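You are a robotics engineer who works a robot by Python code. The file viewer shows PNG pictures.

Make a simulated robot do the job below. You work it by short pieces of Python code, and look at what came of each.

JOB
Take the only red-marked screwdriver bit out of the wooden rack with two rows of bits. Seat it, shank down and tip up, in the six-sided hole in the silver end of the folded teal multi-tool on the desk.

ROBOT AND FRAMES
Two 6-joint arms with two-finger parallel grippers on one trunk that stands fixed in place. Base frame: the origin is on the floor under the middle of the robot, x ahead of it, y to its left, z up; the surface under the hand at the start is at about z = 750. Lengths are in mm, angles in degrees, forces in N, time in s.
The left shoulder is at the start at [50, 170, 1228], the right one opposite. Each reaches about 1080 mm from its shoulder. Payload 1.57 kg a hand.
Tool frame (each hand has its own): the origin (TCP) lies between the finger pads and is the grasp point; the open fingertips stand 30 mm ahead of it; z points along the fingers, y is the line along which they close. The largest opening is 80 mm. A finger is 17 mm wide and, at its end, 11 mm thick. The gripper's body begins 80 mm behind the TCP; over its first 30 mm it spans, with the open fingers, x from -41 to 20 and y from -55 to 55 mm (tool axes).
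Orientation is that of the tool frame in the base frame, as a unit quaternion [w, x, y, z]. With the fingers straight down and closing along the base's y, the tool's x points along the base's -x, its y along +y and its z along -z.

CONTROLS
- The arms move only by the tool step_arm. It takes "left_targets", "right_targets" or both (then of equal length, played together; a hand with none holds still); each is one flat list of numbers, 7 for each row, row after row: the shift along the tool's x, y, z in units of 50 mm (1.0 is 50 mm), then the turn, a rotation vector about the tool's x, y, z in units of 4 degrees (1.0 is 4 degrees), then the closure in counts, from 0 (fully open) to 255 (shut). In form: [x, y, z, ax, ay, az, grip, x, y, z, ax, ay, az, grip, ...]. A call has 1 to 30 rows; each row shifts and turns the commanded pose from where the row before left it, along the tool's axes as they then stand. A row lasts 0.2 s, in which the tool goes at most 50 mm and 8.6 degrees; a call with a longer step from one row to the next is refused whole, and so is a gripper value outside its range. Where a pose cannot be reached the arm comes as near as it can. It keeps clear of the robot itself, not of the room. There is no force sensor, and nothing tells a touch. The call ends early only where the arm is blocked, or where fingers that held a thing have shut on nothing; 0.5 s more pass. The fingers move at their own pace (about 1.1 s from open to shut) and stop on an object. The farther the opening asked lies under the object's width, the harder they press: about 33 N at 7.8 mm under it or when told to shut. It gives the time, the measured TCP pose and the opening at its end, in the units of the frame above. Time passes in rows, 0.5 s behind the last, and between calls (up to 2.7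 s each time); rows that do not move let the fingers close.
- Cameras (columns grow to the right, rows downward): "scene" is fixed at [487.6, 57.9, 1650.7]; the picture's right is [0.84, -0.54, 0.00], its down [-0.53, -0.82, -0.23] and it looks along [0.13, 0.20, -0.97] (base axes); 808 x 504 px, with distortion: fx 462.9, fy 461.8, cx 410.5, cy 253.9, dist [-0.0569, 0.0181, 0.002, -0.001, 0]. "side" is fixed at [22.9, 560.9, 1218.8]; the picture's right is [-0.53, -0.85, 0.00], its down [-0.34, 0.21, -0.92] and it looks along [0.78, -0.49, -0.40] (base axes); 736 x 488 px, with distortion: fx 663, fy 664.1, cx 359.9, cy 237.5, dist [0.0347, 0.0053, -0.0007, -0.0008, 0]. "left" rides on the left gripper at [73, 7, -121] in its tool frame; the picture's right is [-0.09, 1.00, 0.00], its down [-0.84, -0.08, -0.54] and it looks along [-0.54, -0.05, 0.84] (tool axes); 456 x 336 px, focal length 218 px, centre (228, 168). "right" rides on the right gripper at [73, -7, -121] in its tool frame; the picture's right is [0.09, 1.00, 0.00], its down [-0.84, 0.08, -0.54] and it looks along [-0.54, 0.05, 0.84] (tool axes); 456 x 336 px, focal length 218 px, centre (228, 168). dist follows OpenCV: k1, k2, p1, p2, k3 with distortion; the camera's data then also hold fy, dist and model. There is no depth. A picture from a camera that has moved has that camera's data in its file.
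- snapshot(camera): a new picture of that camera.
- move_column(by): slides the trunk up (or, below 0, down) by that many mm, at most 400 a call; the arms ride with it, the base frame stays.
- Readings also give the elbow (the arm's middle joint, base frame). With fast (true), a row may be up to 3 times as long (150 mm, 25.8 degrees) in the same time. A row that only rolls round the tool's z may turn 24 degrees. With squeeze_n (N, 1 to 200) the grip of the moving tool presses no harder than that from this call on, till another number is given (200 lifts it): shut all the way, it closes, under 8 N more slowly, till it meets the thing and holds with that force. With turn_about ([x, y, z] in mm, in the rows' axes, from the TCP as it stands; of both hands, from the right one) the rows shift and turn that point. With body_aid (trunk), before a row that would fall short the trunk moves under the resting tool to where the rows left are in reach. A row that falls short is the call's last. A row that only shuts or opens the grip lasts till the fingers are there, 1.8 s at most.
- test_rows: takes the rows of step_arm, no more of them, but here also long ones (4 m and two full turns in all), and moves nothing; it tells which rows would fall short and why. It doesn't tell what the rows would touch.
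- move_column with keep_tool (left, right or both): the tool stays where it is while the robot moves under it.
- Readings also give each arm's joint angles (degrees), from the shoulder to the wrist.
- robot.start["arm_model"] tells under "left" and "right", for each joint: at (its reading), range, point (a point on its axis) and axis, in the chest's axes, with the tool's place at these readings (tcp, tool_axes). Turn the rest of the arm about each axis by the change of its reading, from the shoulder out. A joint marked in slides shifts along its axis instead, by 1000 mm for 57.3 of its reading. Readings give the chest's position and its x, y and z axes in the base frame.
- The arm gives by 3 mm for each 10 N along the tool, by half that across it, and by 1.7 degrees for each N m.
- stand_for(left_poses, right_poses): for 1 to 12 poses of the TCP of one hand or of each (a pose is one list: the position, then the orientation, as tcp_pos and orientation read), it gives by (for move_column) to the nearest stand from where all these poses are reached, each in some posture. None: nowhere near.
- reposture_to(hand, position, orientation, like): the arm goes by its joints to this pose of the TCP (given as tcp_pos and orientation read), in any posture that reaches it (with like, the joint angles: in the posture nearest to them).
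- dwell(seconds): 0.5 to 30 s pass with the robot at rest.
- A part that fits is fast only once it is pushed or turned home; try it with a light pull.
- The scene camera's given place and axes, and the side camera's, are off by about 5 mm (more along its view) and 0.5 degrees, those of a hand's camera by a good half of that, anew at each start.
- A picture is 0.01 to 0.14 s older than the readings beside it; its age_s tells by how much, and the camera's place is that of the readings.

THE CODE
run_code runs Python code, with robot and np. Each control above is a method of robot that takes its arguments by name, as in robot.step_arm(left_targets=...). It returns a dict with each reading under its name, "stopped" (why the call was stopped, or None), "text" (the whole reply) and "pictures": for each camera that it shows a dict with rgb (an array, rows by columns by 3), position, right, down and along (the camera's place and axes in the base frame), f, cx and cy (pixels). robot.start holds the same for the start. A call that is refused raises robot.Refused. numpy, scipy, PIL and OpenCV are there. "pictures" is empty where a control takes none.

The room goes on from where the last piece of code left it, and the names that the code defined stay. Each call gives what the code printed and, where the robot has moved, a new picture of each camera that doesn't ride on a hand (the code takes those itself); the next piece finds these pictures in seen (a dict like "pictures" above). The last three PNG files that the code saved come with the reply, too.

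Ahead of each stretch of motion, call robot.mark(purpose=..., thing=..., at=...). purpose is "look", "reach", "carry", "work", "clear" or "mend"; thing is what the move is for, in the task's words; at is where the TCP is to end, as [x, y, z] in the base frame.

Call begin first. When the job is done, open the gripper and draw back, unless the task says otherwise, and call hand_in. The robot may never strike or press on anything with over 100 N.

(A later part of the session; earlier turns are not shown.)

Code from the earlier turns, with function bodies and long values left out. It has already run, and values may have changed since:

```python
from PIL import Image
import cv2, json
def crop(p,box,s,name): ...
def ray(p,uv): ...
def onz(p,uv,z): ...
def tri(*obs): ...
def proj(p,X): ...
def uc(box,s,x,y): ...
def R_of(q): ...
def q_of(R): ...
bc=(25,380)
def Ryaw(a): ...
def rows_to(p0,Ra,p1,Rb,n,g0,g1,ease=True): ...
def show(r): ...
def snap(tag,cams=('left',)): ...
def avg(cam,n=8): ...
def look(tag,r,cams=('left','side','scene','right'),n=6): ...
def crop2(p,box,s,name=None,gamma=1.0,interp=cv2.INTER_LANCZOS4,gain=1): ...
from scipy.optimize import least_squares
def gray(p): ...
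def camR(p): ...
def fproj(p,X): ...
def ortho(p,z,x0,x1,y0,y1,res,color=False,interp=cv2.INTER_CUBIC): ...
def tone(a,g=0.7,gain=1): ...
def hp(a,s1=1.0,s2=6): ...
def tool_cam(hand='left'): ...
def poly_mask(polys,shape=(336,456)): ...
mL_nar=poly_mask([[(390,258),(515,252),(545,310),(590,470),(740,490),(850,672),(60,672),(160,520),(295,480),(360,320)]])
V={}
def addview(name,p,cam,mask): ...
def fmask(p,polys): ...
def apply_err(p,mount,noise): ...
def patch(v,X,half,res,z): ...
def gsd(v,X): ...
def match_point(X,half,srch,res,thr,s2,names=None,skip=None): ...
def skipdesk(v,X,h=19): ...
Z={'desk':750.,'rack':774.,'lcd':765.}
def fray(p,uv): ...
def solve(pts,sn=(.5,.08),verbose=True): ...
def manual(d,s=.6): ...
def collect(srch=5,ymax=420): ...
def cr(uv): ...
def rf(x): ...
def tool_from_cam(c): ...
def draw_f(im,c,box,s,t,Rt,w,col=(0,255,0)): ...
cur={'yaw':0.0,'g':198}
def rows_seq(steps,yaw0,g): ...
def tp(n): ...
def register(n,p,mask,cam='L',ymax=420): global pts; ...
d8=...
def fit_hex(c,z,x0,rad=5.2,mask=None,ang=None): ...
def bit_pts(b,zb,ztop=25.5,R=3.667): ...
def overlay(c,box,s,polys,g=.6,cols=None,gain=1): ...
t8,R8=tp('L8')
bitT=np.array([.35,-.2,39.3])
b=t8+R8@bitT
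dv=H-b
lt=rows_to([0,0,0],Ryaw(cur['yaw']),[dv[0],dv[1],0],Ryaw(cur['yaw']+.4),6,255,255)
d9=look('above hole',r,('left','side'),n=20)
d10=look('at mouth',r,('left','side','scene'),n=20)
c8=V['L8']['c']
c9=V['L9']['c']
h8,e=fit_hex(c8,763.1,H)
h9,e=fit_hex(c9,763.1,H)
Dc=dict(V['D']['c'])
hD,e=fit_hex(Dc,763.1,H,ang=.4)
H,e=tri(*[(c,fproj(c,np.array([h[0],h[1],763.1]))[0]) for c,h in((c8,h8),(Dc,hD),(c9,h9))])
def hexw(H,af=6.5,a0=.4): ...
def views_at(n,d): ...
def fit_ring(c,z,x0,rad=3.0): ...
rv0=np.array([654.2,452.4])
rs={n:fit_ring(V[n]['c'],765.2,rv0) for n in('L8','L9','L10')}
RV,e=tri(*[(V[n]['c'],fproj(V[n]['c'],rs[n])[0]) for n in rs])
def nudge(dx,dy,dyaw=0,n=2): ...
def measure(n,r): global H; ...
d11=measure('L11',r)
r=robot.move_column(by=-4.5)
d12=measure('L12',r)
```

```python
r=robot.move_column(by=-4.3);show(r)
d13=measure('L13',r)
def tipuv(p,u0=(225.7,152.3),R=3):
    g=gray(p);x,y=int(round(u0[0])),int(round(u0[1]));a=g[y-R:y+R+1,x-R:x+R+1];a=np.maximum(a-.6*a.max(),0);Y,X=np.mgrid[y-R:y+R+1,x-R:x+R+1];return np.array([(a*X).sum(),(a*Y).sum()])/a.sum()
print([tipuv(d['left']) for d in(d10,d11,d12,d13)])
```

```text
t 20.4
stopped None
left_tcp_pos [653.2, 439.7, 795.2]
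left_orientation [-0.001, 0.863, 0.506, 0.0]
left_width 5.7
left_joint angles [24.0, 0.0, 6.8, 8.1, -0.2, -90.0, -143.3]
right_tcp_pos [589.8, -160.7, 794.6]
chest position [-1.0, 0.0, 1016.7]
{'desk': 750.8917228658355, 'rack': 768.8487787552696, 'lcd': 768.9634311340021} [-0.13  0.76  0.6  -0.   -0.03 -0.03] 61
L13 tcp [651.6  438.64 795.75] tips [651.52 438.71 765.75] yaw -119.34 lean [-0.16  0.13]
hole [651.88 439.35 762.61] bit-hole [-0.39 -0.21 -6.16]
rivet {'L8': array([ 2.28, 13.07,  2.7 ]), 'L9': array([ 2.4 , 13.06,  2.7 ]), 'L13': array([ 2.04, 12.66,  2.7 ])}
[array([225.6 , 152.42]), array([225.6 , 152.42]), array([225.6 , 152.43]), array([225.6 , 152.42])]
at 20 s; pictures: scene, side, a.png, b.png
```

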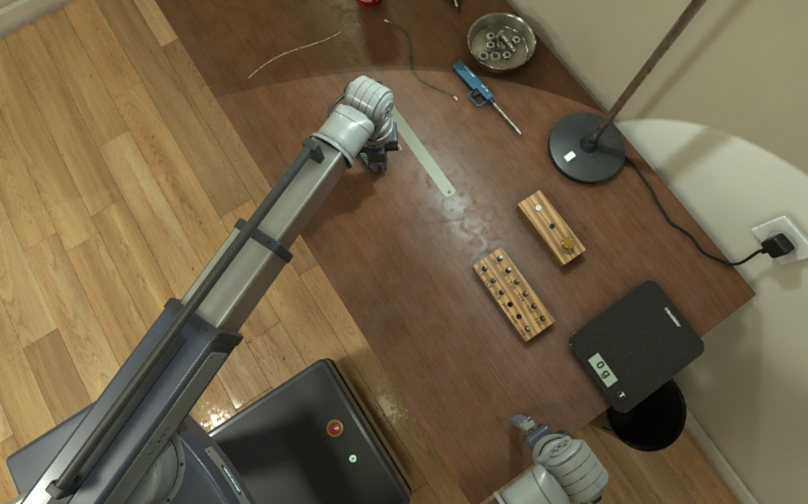

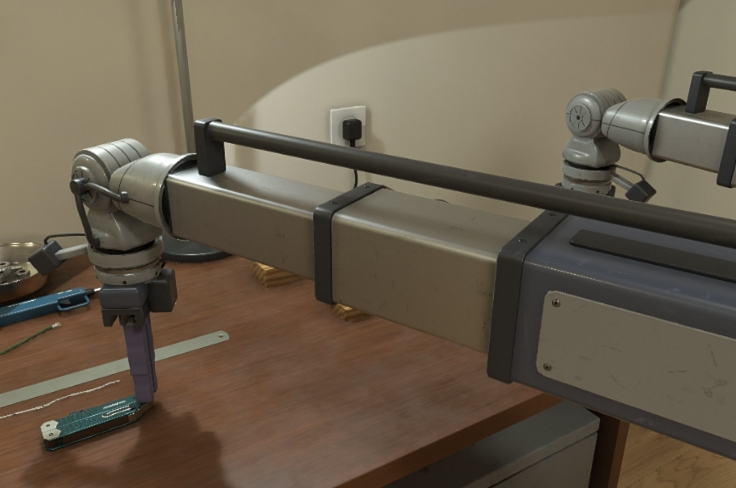

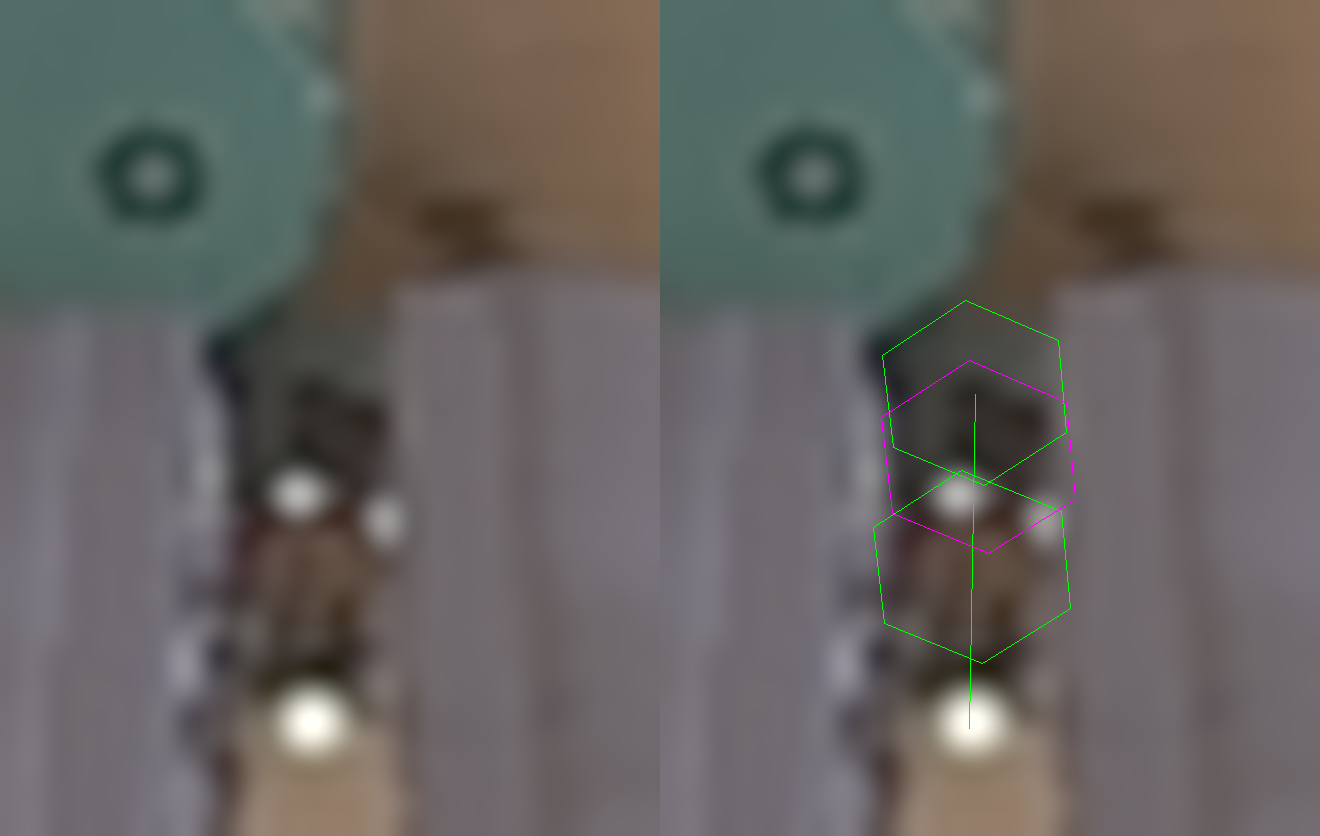

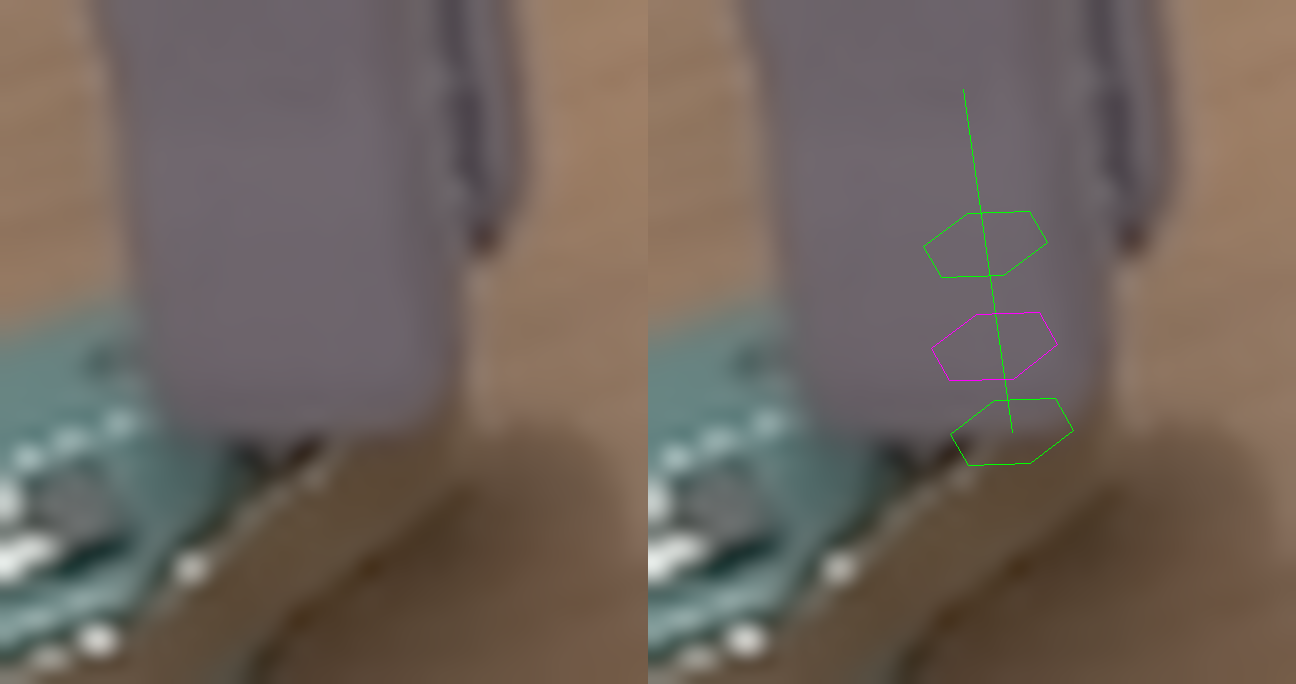

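```python
robot.mark(purpose='work',thing='red-marked bit: grip it higher to press it home',at=[652,439,799])
r=robot.step_arm(left_targets=[0,0,0,0,0,0,214, -1.2/50,0,0,0,0,0,214]);show(r);cur['g']=214
d14=measure('L14',r)
print(tipuv(d14['left'],(225.7,150),5))
crop2(d14['left'],(190,100,266,170),14,'c.png',0.6)
```

```text
t 21.6
stopped None
left_tcp_pos [652.2, 438.5, 794.5]
left_orientation [-0.002, 0.863, 0.506, 0.0]
left_width 12.6
left_joint angles [24.0, 0.0, 6.7, 8.1, -0.2, -90.0, -143.2]
right_tcp_pos [589.8, -160.7, 794.6]
chest position [-1.0, 0.0, 1016.7]
{'desk': 750.9484050330809, 'rack': 768.9058083402876, 'lcd': 769.011633378893} [ 0.43 -0.06 -0.87  0.06 -0.   -0.04] 61
L14 tcp [650.97 437.47 795.88] tips [650.88 437.53 765.88] yaw -119.33 lean [-0.17  0.11]
hole [651.82 439.33 762.67] bit-hole [-0.97 -1.38 -6.08]
rivet {'L8': array([ 2.28, 13.08,  2.7 ]), 'L9': array([ 2.4 , 13.06,  2.7 ]), 'L14': array([ 1.99, 12.74,  2.7 ])}
[226.61 146.62]
at 22 s; pictures: scene, side, a.png, b.png, c.png
```

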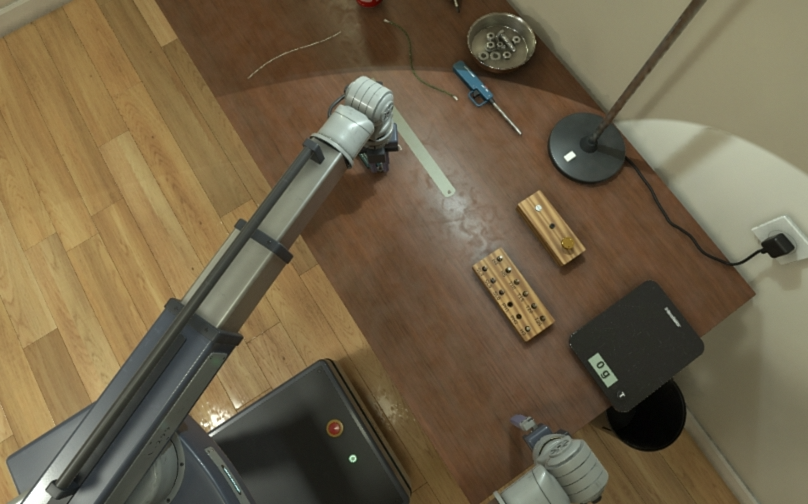

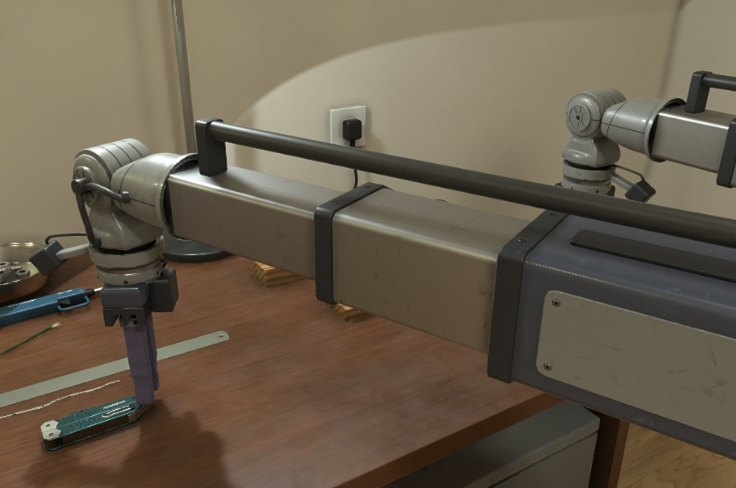

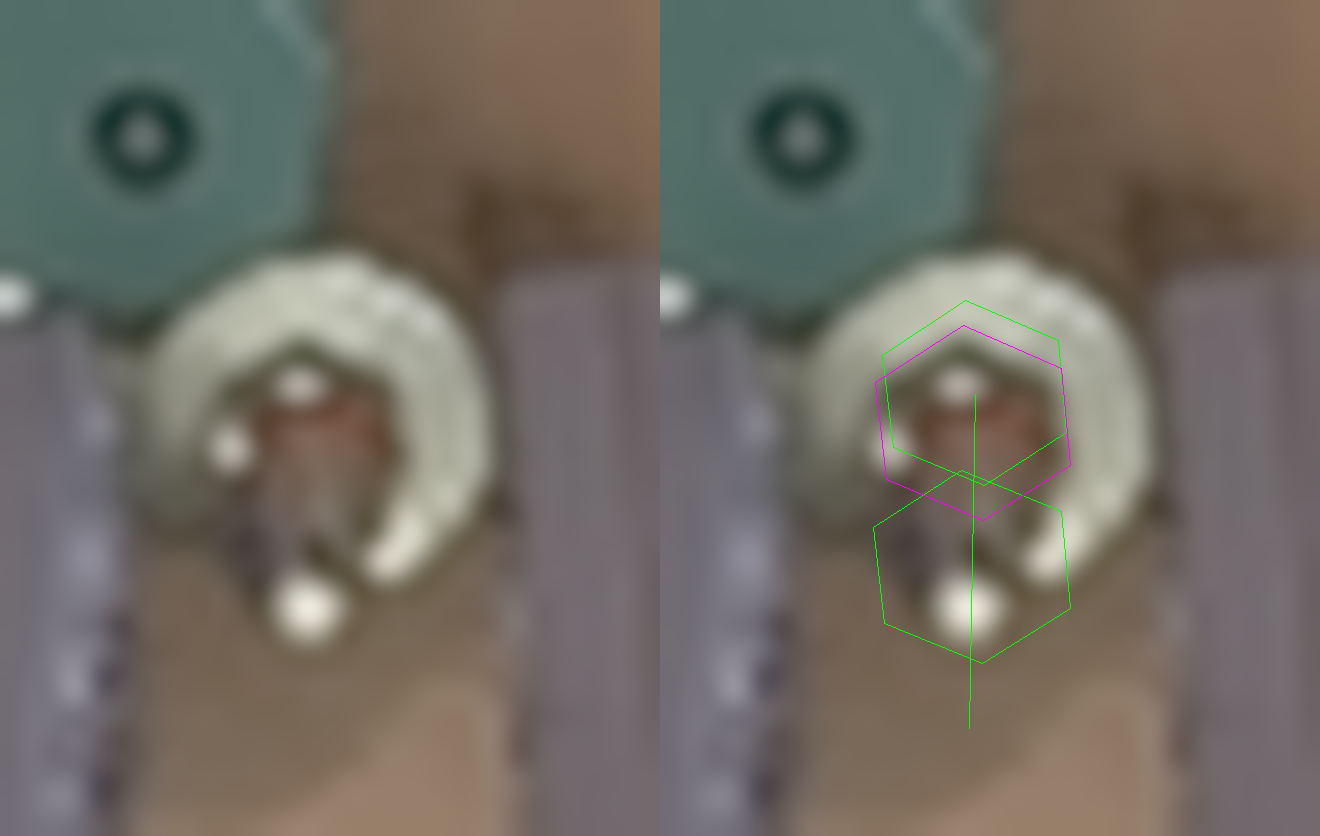

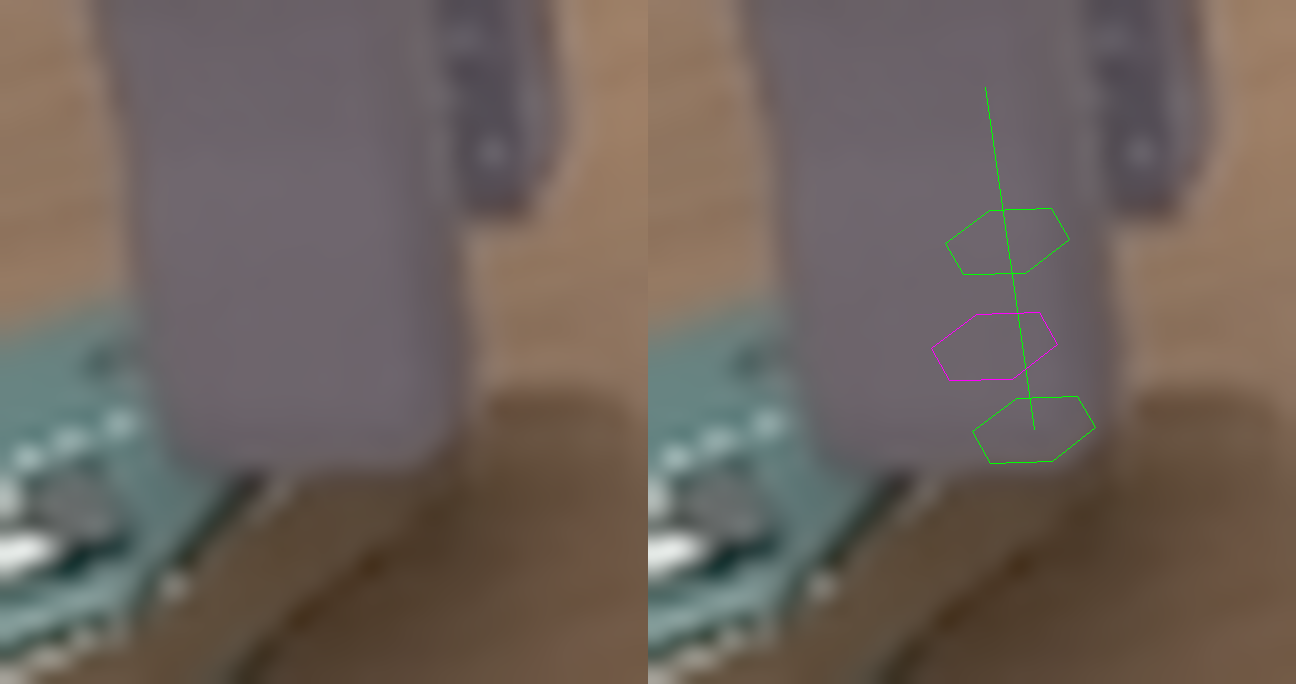

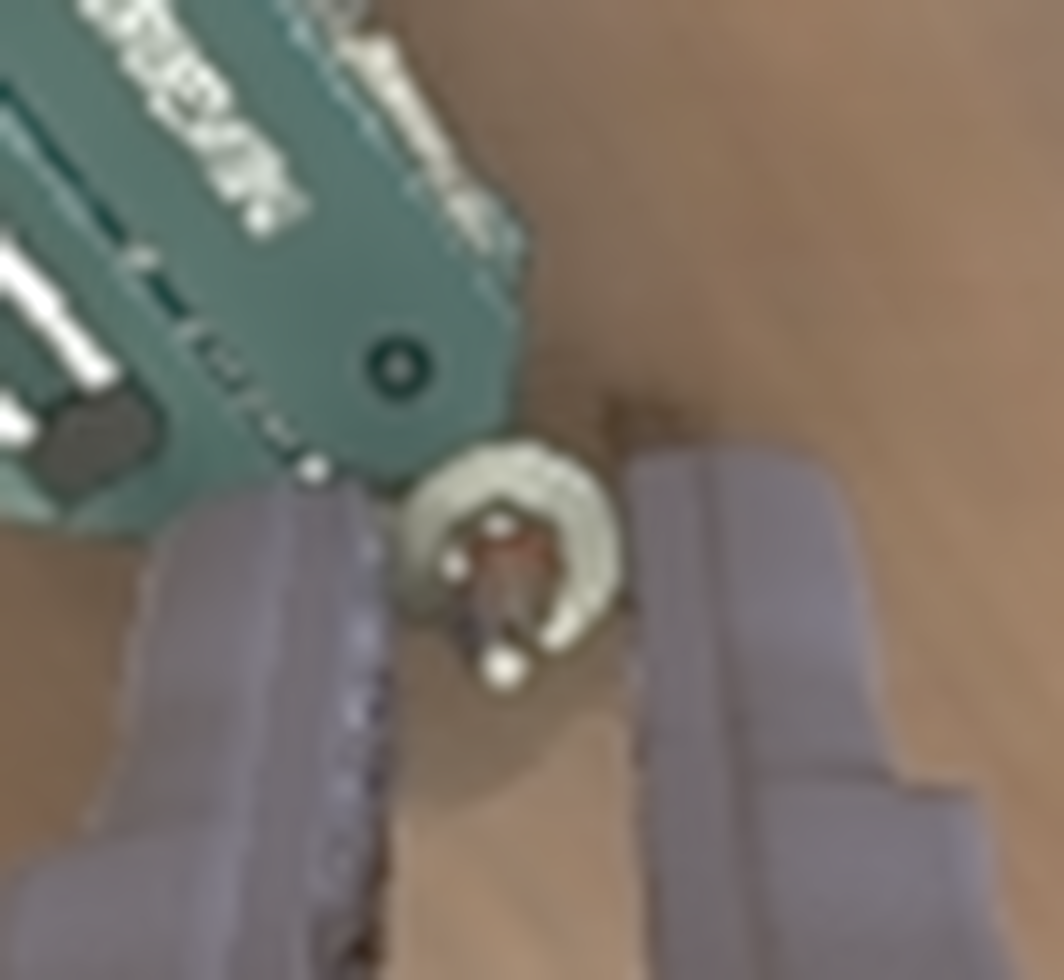

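```python
def blob(p,u0,R=2):
    g=gray(p);x,y=int(round(u0[0])),int(round(u0[1]));a=g[y-R:y+R+1,x-R:x+R+1];a=np.maximum(a-.6*a.max(),0);Y,X=np.mgrid[y-R:y+R+1,x-R:x+R+1];return np.array([(a*X).sum(),(a*Y).sum()])/a.sum()
def z_on_axis(c,uv,xy):
    o,d=ray(c,uv);s=(xy[:2]-o[:2])@d[:2]/(d[:2]@d[:2]);p=o+s*d;return p[2],p[:2]-xy[:2]
c13,c14=V['L13']['c'],V['L14']['c'];t13,R13=tool_from_cam(c13)
for nm,a,b,zt in(('tip',(225.6,152.4),uc((212,120),22,308,607),14.3),('shoulder',uc((212,120),22,298,494),uc((212,120),22,299,384),25)):
    ua,ub=blob(c13,a),blob(c14,b);P13=onz(c13,ua,t13[2]-zt);z,e=z_on_axis(c14,ub,P13);print(nm,ua,ub,P13,z,e,'drop',P13[2]-z)
print('ring top',H[2],'desk',Z['desk'])
Dc=dict(V['D']['c']);Dc['fl']=d8['side']['fl']
a=np.radians(np.arange(0,361,10));circ=lambda z,R=6.6:np.c_[H[0]+R*np.cos(a),H[1]+R*np.sin(a),np.full(len(a),z)]
Image.fromarray(np.hstack([overlay(Dc,(126,386,162,424),18,[]),overlay(Dc,(126,386,162,424),18,[circ(H[2]),circ(Z['desk']),circ(H[2]-9)],cols=[(0,255,0),(255,0,0),(0,255,255)])])).save('a.png')
Image.fromarray(np.hstack([tone(ortho(V[n]['c'],H[2],H[0]-8,H[0]+8,H[1]-8,H[1]+8,1/40,True,cv2.INTER_CUBIC)[:640,:640],.9,4) for n in('L8','L9')])).save('b.png')
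```

```text
tip [225.6  152.42] [225.53 147.25] [651.61 439.14 781.5 ] 776.2156693129309 [ 0.06 -0.04] drop 5.28312615607922
shoulder [225. 142.] [224.87 135.37] [652.75 441.79 770.8 ] 762.0463588248759 [-0.03  0.02] drop 8.75243664413415
ring top 762.6687925704473 desk 750.9484050330809
at 22 s; pictures: a.png, b.png
```

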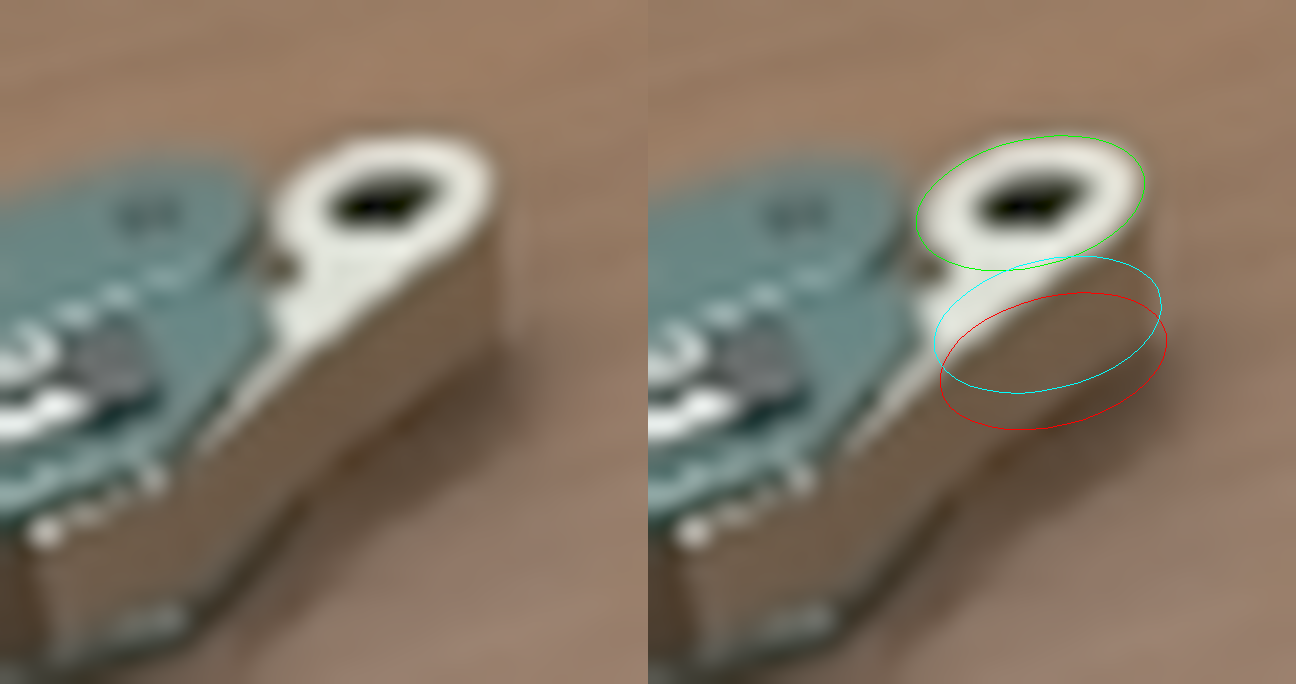

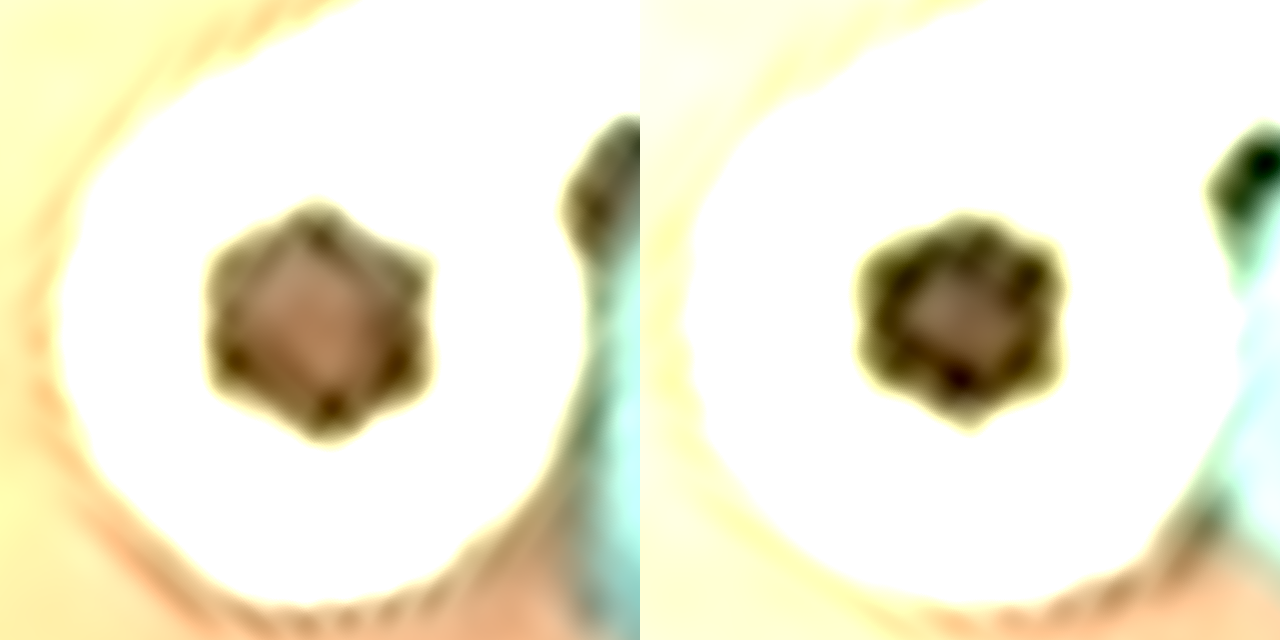

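```python
robot.mark(purpose='work',thing='press the red-marked bit home',at=[652,438.5,795])
r=robot.move_column(by=1.2)
r=robot.step_arm(left_targets=[0,0,0,0,0,0,255]);show(r);cur['g']=255
d15=measure('L15',r)
P13=onz(V['L13']['c'],blob(V['L13']['c'],(225.6,152.4)),tool_from_cam(V['L13']['c'])[0][2]-14.3)
u=blob(V['L15']['c'],(225.6,146.4));print(u,z_on_axis(V['L15']['c'],u,P13))
if r['left_width']>3:
    r=robot.move_column(by=-3.2);show(r)
    d16=measure('L16',r)
    u=blob(V['L16']['c'],(225.6,146.6));print(u,z_on_axis(V['L16']['c'],u,P13))
    Image.fromarray(np.hstack([crop2(d['left'],(208,116,246,158),16,None,.6) for d in(d15,d16)])).save('a.png')
    Image.fromarray(np.vstack([crop2(d['side'],(30,385,170,455),7,None,.6) for d in(d15,d16)])).save('b.png')
```

```text
t 23.2
stopped None
left_tcp_pos [651.6, 438.7, 795.7]
left_orientation [-0.001, 0.863, 0.506, -0.001]
left_width 4.4
left_joint angles [24.0, 0.0, 6.7, 8.1, -0.2, -90.0, -143.3]
right_tcp_pos [589.7, -160.8, 796.4]
chest position [0.1, 0.3, 1016.3]
{'desk': 750.9227909316626, 'rack': 768.8767554790268, 'lcd': 768.9889134357262} [-0.29 -0.51 -0.43 -0.01  0.01 -0.08] 62
L15 tcp [650.94 438.12 796.79] tips [650.83 438.15 766.79] yaw -119.34 lean [-0.22  0.06]
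hole [651.87 439.4  762.65] bit-hole [-1.07 -0.83 -5.16]
rivet {'L8': array([ 2.28, 13.08,  2.7 ]), 'L9': array([ 2.41, 13.07,  2.7 ]), 'L15': array([ 1.85, 12.69,  2.7 ])}
[226. 148.] (np.float64(777.4945033093716), array([ 0.01, -0.01]))
t 23.8
stopped None
left_tcp_pos [651.4, 438.6, 795.6]
left_orientation [-0.002, 0.863, 0.505, 0.002]
left_width 4.4
left_joint angles [24.0, 0.0, 6.8, 8.1, -0.2, -89.9, -143.3]
right_tcp_pos [588.3, -160.3, 795.4]
chest position [-0.5, -0.6, 1013.9]
{'desk': 750.9672203134709, 'rack': 768.9194811075596, 'lcd': 769.0276914493134} [-0.74  0.34  0.05  0.03 -0.02  0.07] 61
L16 tcp [650.56 437.83 796.03] tips [650.57 437.96 766.03] yaw -119.36 lean [0.02 0.24]
hole [651.94 439.36 762.69] bit-hole [-1.36 -0.96 -5.96]
rivet {'L8': array([ 2.28, 13.08,  2.7 ]), 'L9': array([ 2.41, 13.06,  2.7 ]), 'L16': array([ 1.76, 12.64,  2.7 ])}
[226.05 148.78] (np.float64(778.6275822905199), array([-0.04,  0.03]))
at 24 s; pictures: scene, side, a.png, b.png
```

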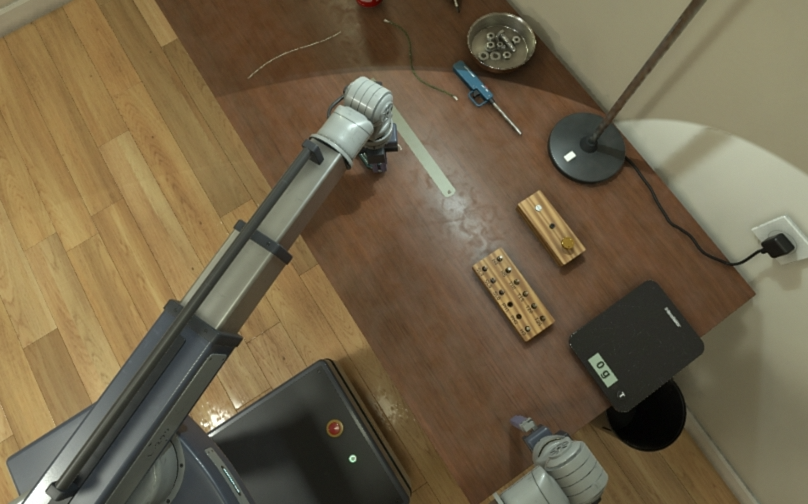

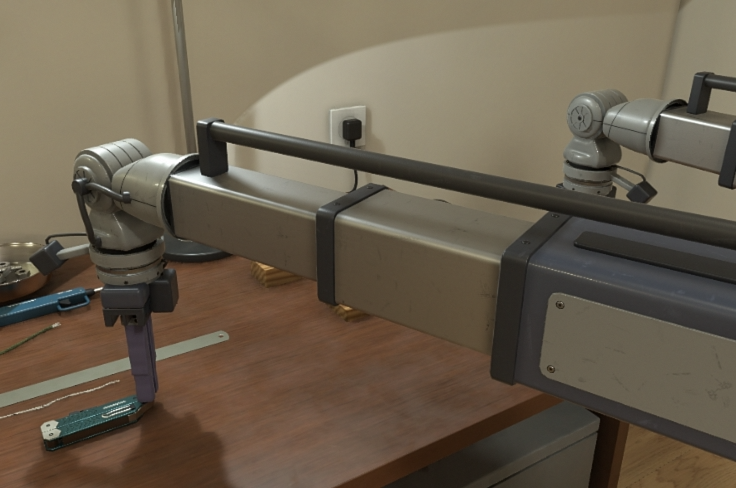

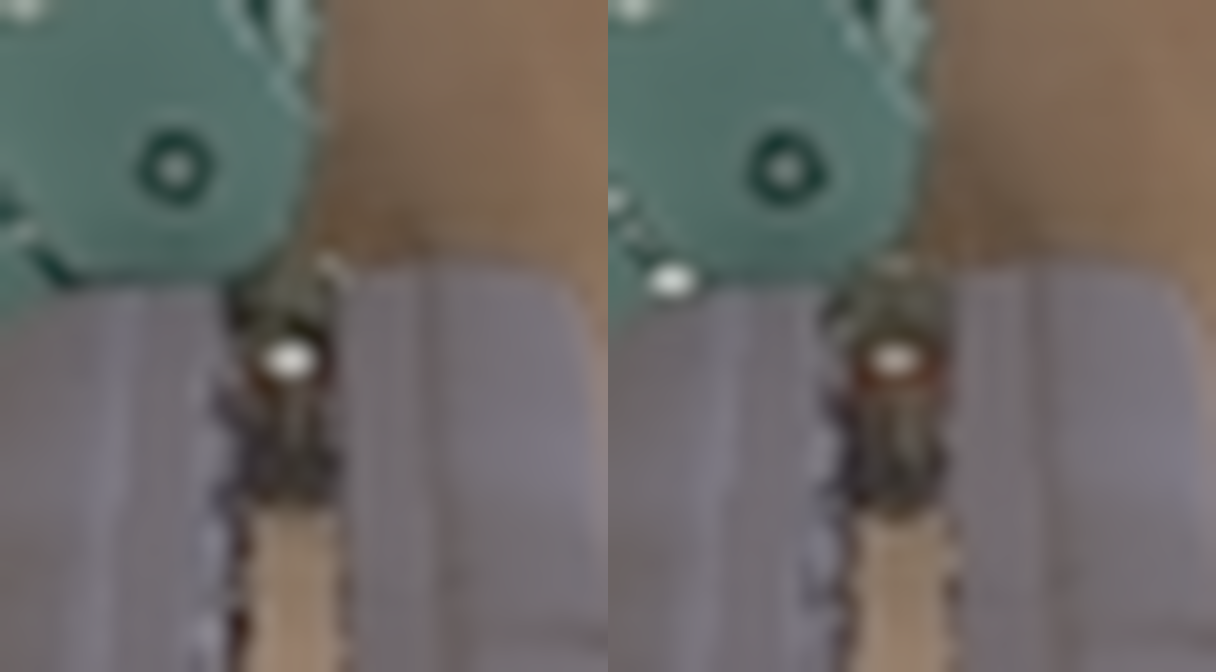

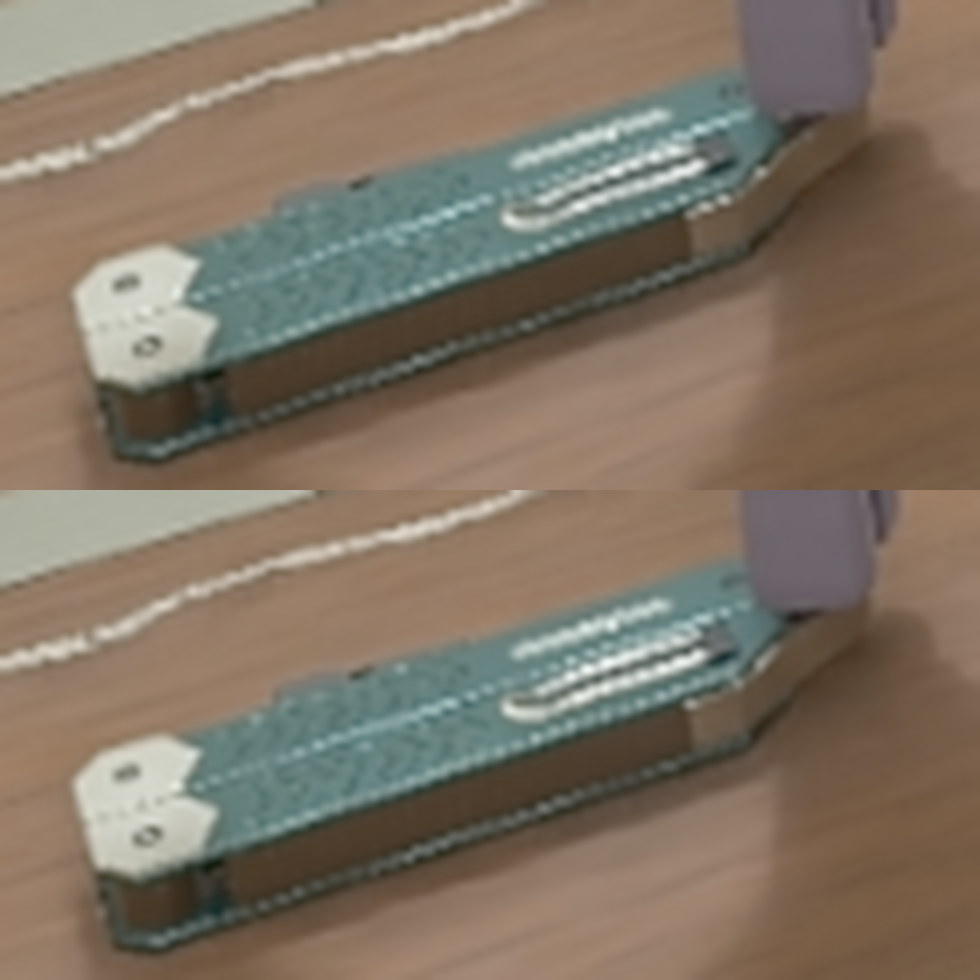

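```python
robot.mark(purpose='work',thing='check the seated bit with a light pull',at=[652,438.5,797.5])
r=robot.move_column(by=5);show(r)
d17=measure('L17',r)
Image.fromarray(np.hstack([crop2(d['left'],(208,116,246,158),16,None,.6) for d in(d16,d17)])).save('a.png')
Image.fromarray(np.vstack([crop2(d['side'],(30,385,170,455),7,None,.6) for d in(d16,d17)])).save('b.png')
def shift(a,b,box):
    A=gray(a)[box[1]:box[3],box[0]:box[2]];B=gray(b)[box[1]:box[3],box[0]:box[2]]
    _,M=cv2.findTransformECC(A,B,np.eye(2,3,dtype=np.float32),cv2.MOTION_TRANSLATION,(3,100,1e-6),None,3);return M[:,2]
print('clip',shift(d16['side'],d17['side'],(98,399,134,428)),'far end',shift(d16['side'],d17['side'],(36,416,66,452)))
```

```text
t 24.7
stopped None
left_tcp_pos [653.4, 438.5, 797.4]
left_orientation [-0.001, 0.863, 0.505, -0.001]
left_width 4.4
left_joint angles [24.0, 0.0, 6.8, 8.1, -0.1, -90.1, -143.3]
right_tcp_pos [590.1, -160.2, 797.6]
chest position [0.3, -0.1, 1018.8]
{'desk': 750.9430019951085, 'rack': 768.8954745393332, 'lcd': 769.0070238312659} [ 0.13 -0.47 -0.26 -0.05 -0.06  0.  ] 63
L17 tcp [651.14 438.26 798.25] tips [651.   438.27 768.25] yaw -119.36 lean [-0.27  0.02]
hole [651.92 439.41 762.66] bit-hole [-0.96 -0.73 -3.72]
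rivet {'L8': array([ 2.28, 13.08,  2.7 ]), 'L9': array([ 2.41, 13.06,  2.7 ]), 'L17': array([ 1.97, 12.74,  2.7 ])}
clip [-0.28 -0.08] far end [-0.07 -0.02]
at 25 s; pictures: scene, side, a.png, b.png
```

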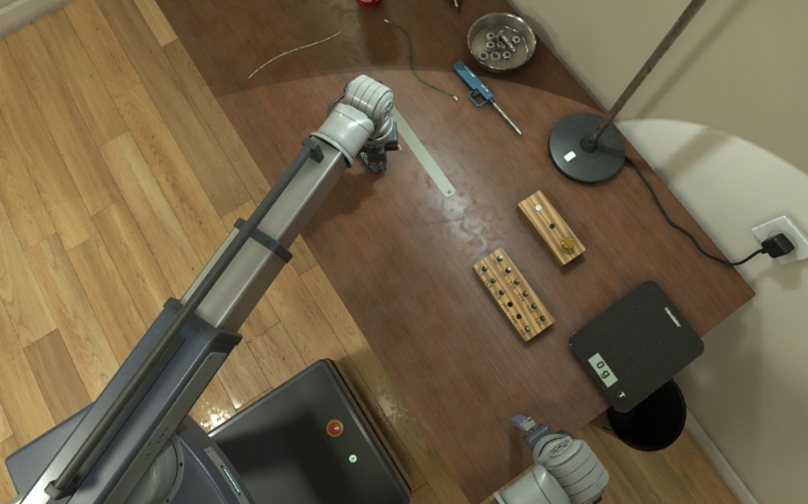

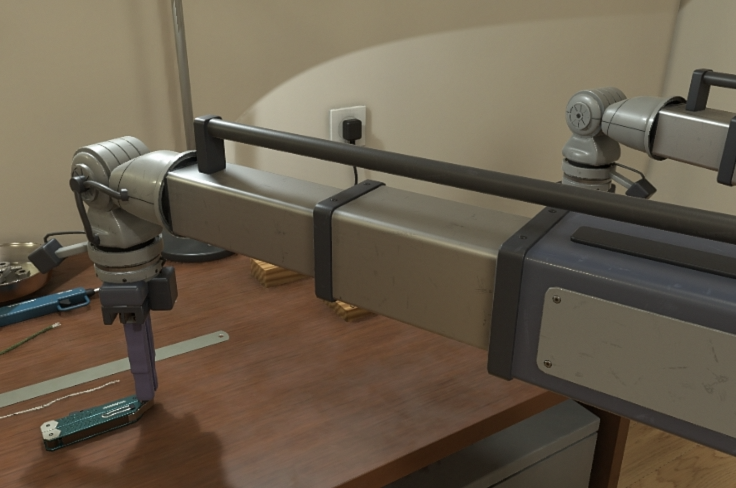

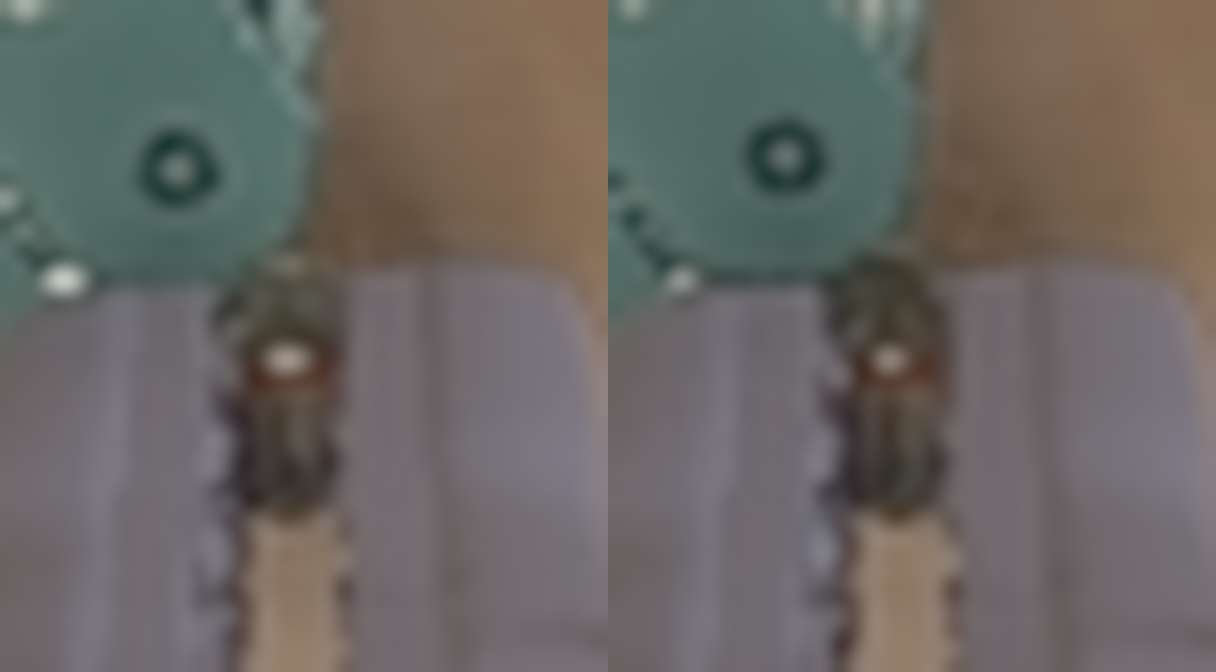

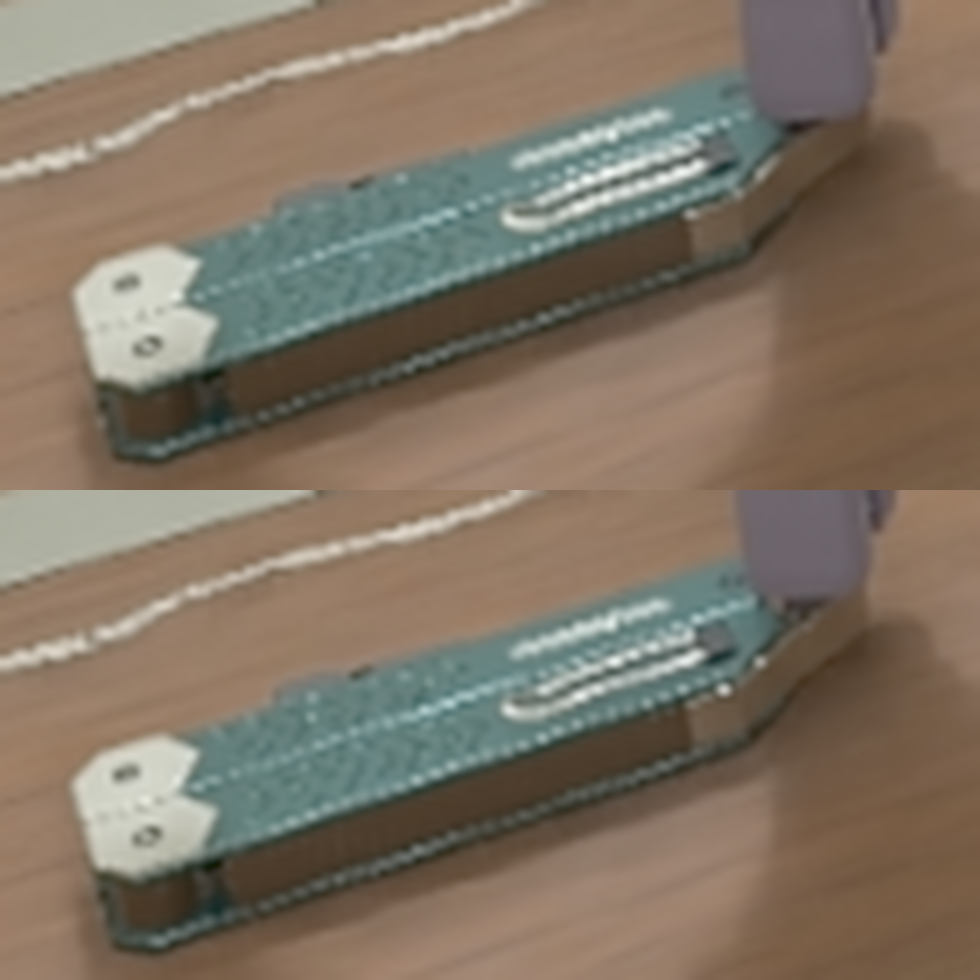

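```python
robot.mark(purpose='work',thing='press the red-marked bit home',at=[652,438.5,795])
r=robot.move_column(by=-8);show(r)
d18=measure('L18',r)
robot.mark(purpose='work',thing='check the seated bit with a light pull',at=[652,438.5,797])
r=robot.move_column(by=7.3);show(r)
d19=measure('L19',r)
Image.fromarray(np.hstack([crop2(d['left'],(212,116,242,158),15,None,.6) for d in(d17,d18,d19)])).save('a.png')
Image.fromarray(np.vstack([crop2(d['side'],(30,385,170,455),7,None,.6) for d in(d18,d19)])).save('b.png')
for d in(d18,d19):print('clip',shift(d17['side'],d['side'],(98,399,134,428)),'far end',shift(d17['side'],d['side'],(36,416,66,452)))
```

```text
t 25.8
stopped the arm was blocked; the commanded pose is now the measured one
left_tcp_pos [651.6, 438.4, 794.8]
left_orientation [-0.002, 0.863, 0.505, 0.009]
left_width 4.4
left_joint angles [24.0, 0.0, 6.7, 8.1, -0.3, -89.2, -143.2]
right_tcp_pos [588.5, -161.2, 793.4]
chest position [-2.6, -2.6, 1011.8]
{'desk': 751.040109034325, 'rack': 768.9860358984984, 'lcd': 769.1004013735458} [-0.27 -0.32 -0.83 -0.04 -0.02  0.06] 61
L18 tcp [650.26 437.68 795.72] tips [650.59 438.02 765.72] yaw -119.35 lean [0.63 0.66]
hole [651.94 439.43 762.76] bit-hole [-1.24 -0.9  -6.33]
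rivet {'L8': array([ 2.28, 13.09,  2.7 ]), 'L9': array([ 2.41, 13.07,  2.7 ]), 'L18': array([ 1.76, 12.59,  2.7 ])}
t 26.5
stopped None
left_tcp_pos [653.7, 440.4, 798.2]
left_orientation [-0.001, 0.863, 0.505, 0.005]
left_width 4.4
left_joint angles [24.0, 0.0, 6.7, 8.1, -0.2, -89.4, -143.3]
right_tcp_pos [590.8, -159.6, 798.4]
chest position [-0.1, 0.1, 1018.7]
{'desk': 750.9997105211726, 'rack': 768.9486624454701, 'lcd': 769.0623075624359} [ 0.02 -0.65  0.75  0.    0.06  0.04] 63
L19 tcp [652.98 439.45 798.85] tips [653.15 439.65 768.85] yaw -119.35 lean [0.32 0.38]
hole [651.95 439.49 762.72] bit-hole [ 1.25  0.63 -3.17]
rivet {'L8': array([ 2.29, 13.09,  2.7 ]), 'L9': array([ 2.41, 13.07,  2.7 ]), 'L19': array([-8162.04, -9353.21,     2.7 ])}
clip [0.32 0.08] far end [0.21 0.05]
clip [-1.37 -0.19] far end [-1.14  0.41]
at 27 s; pictures: scene, side, a.png, b.png
```

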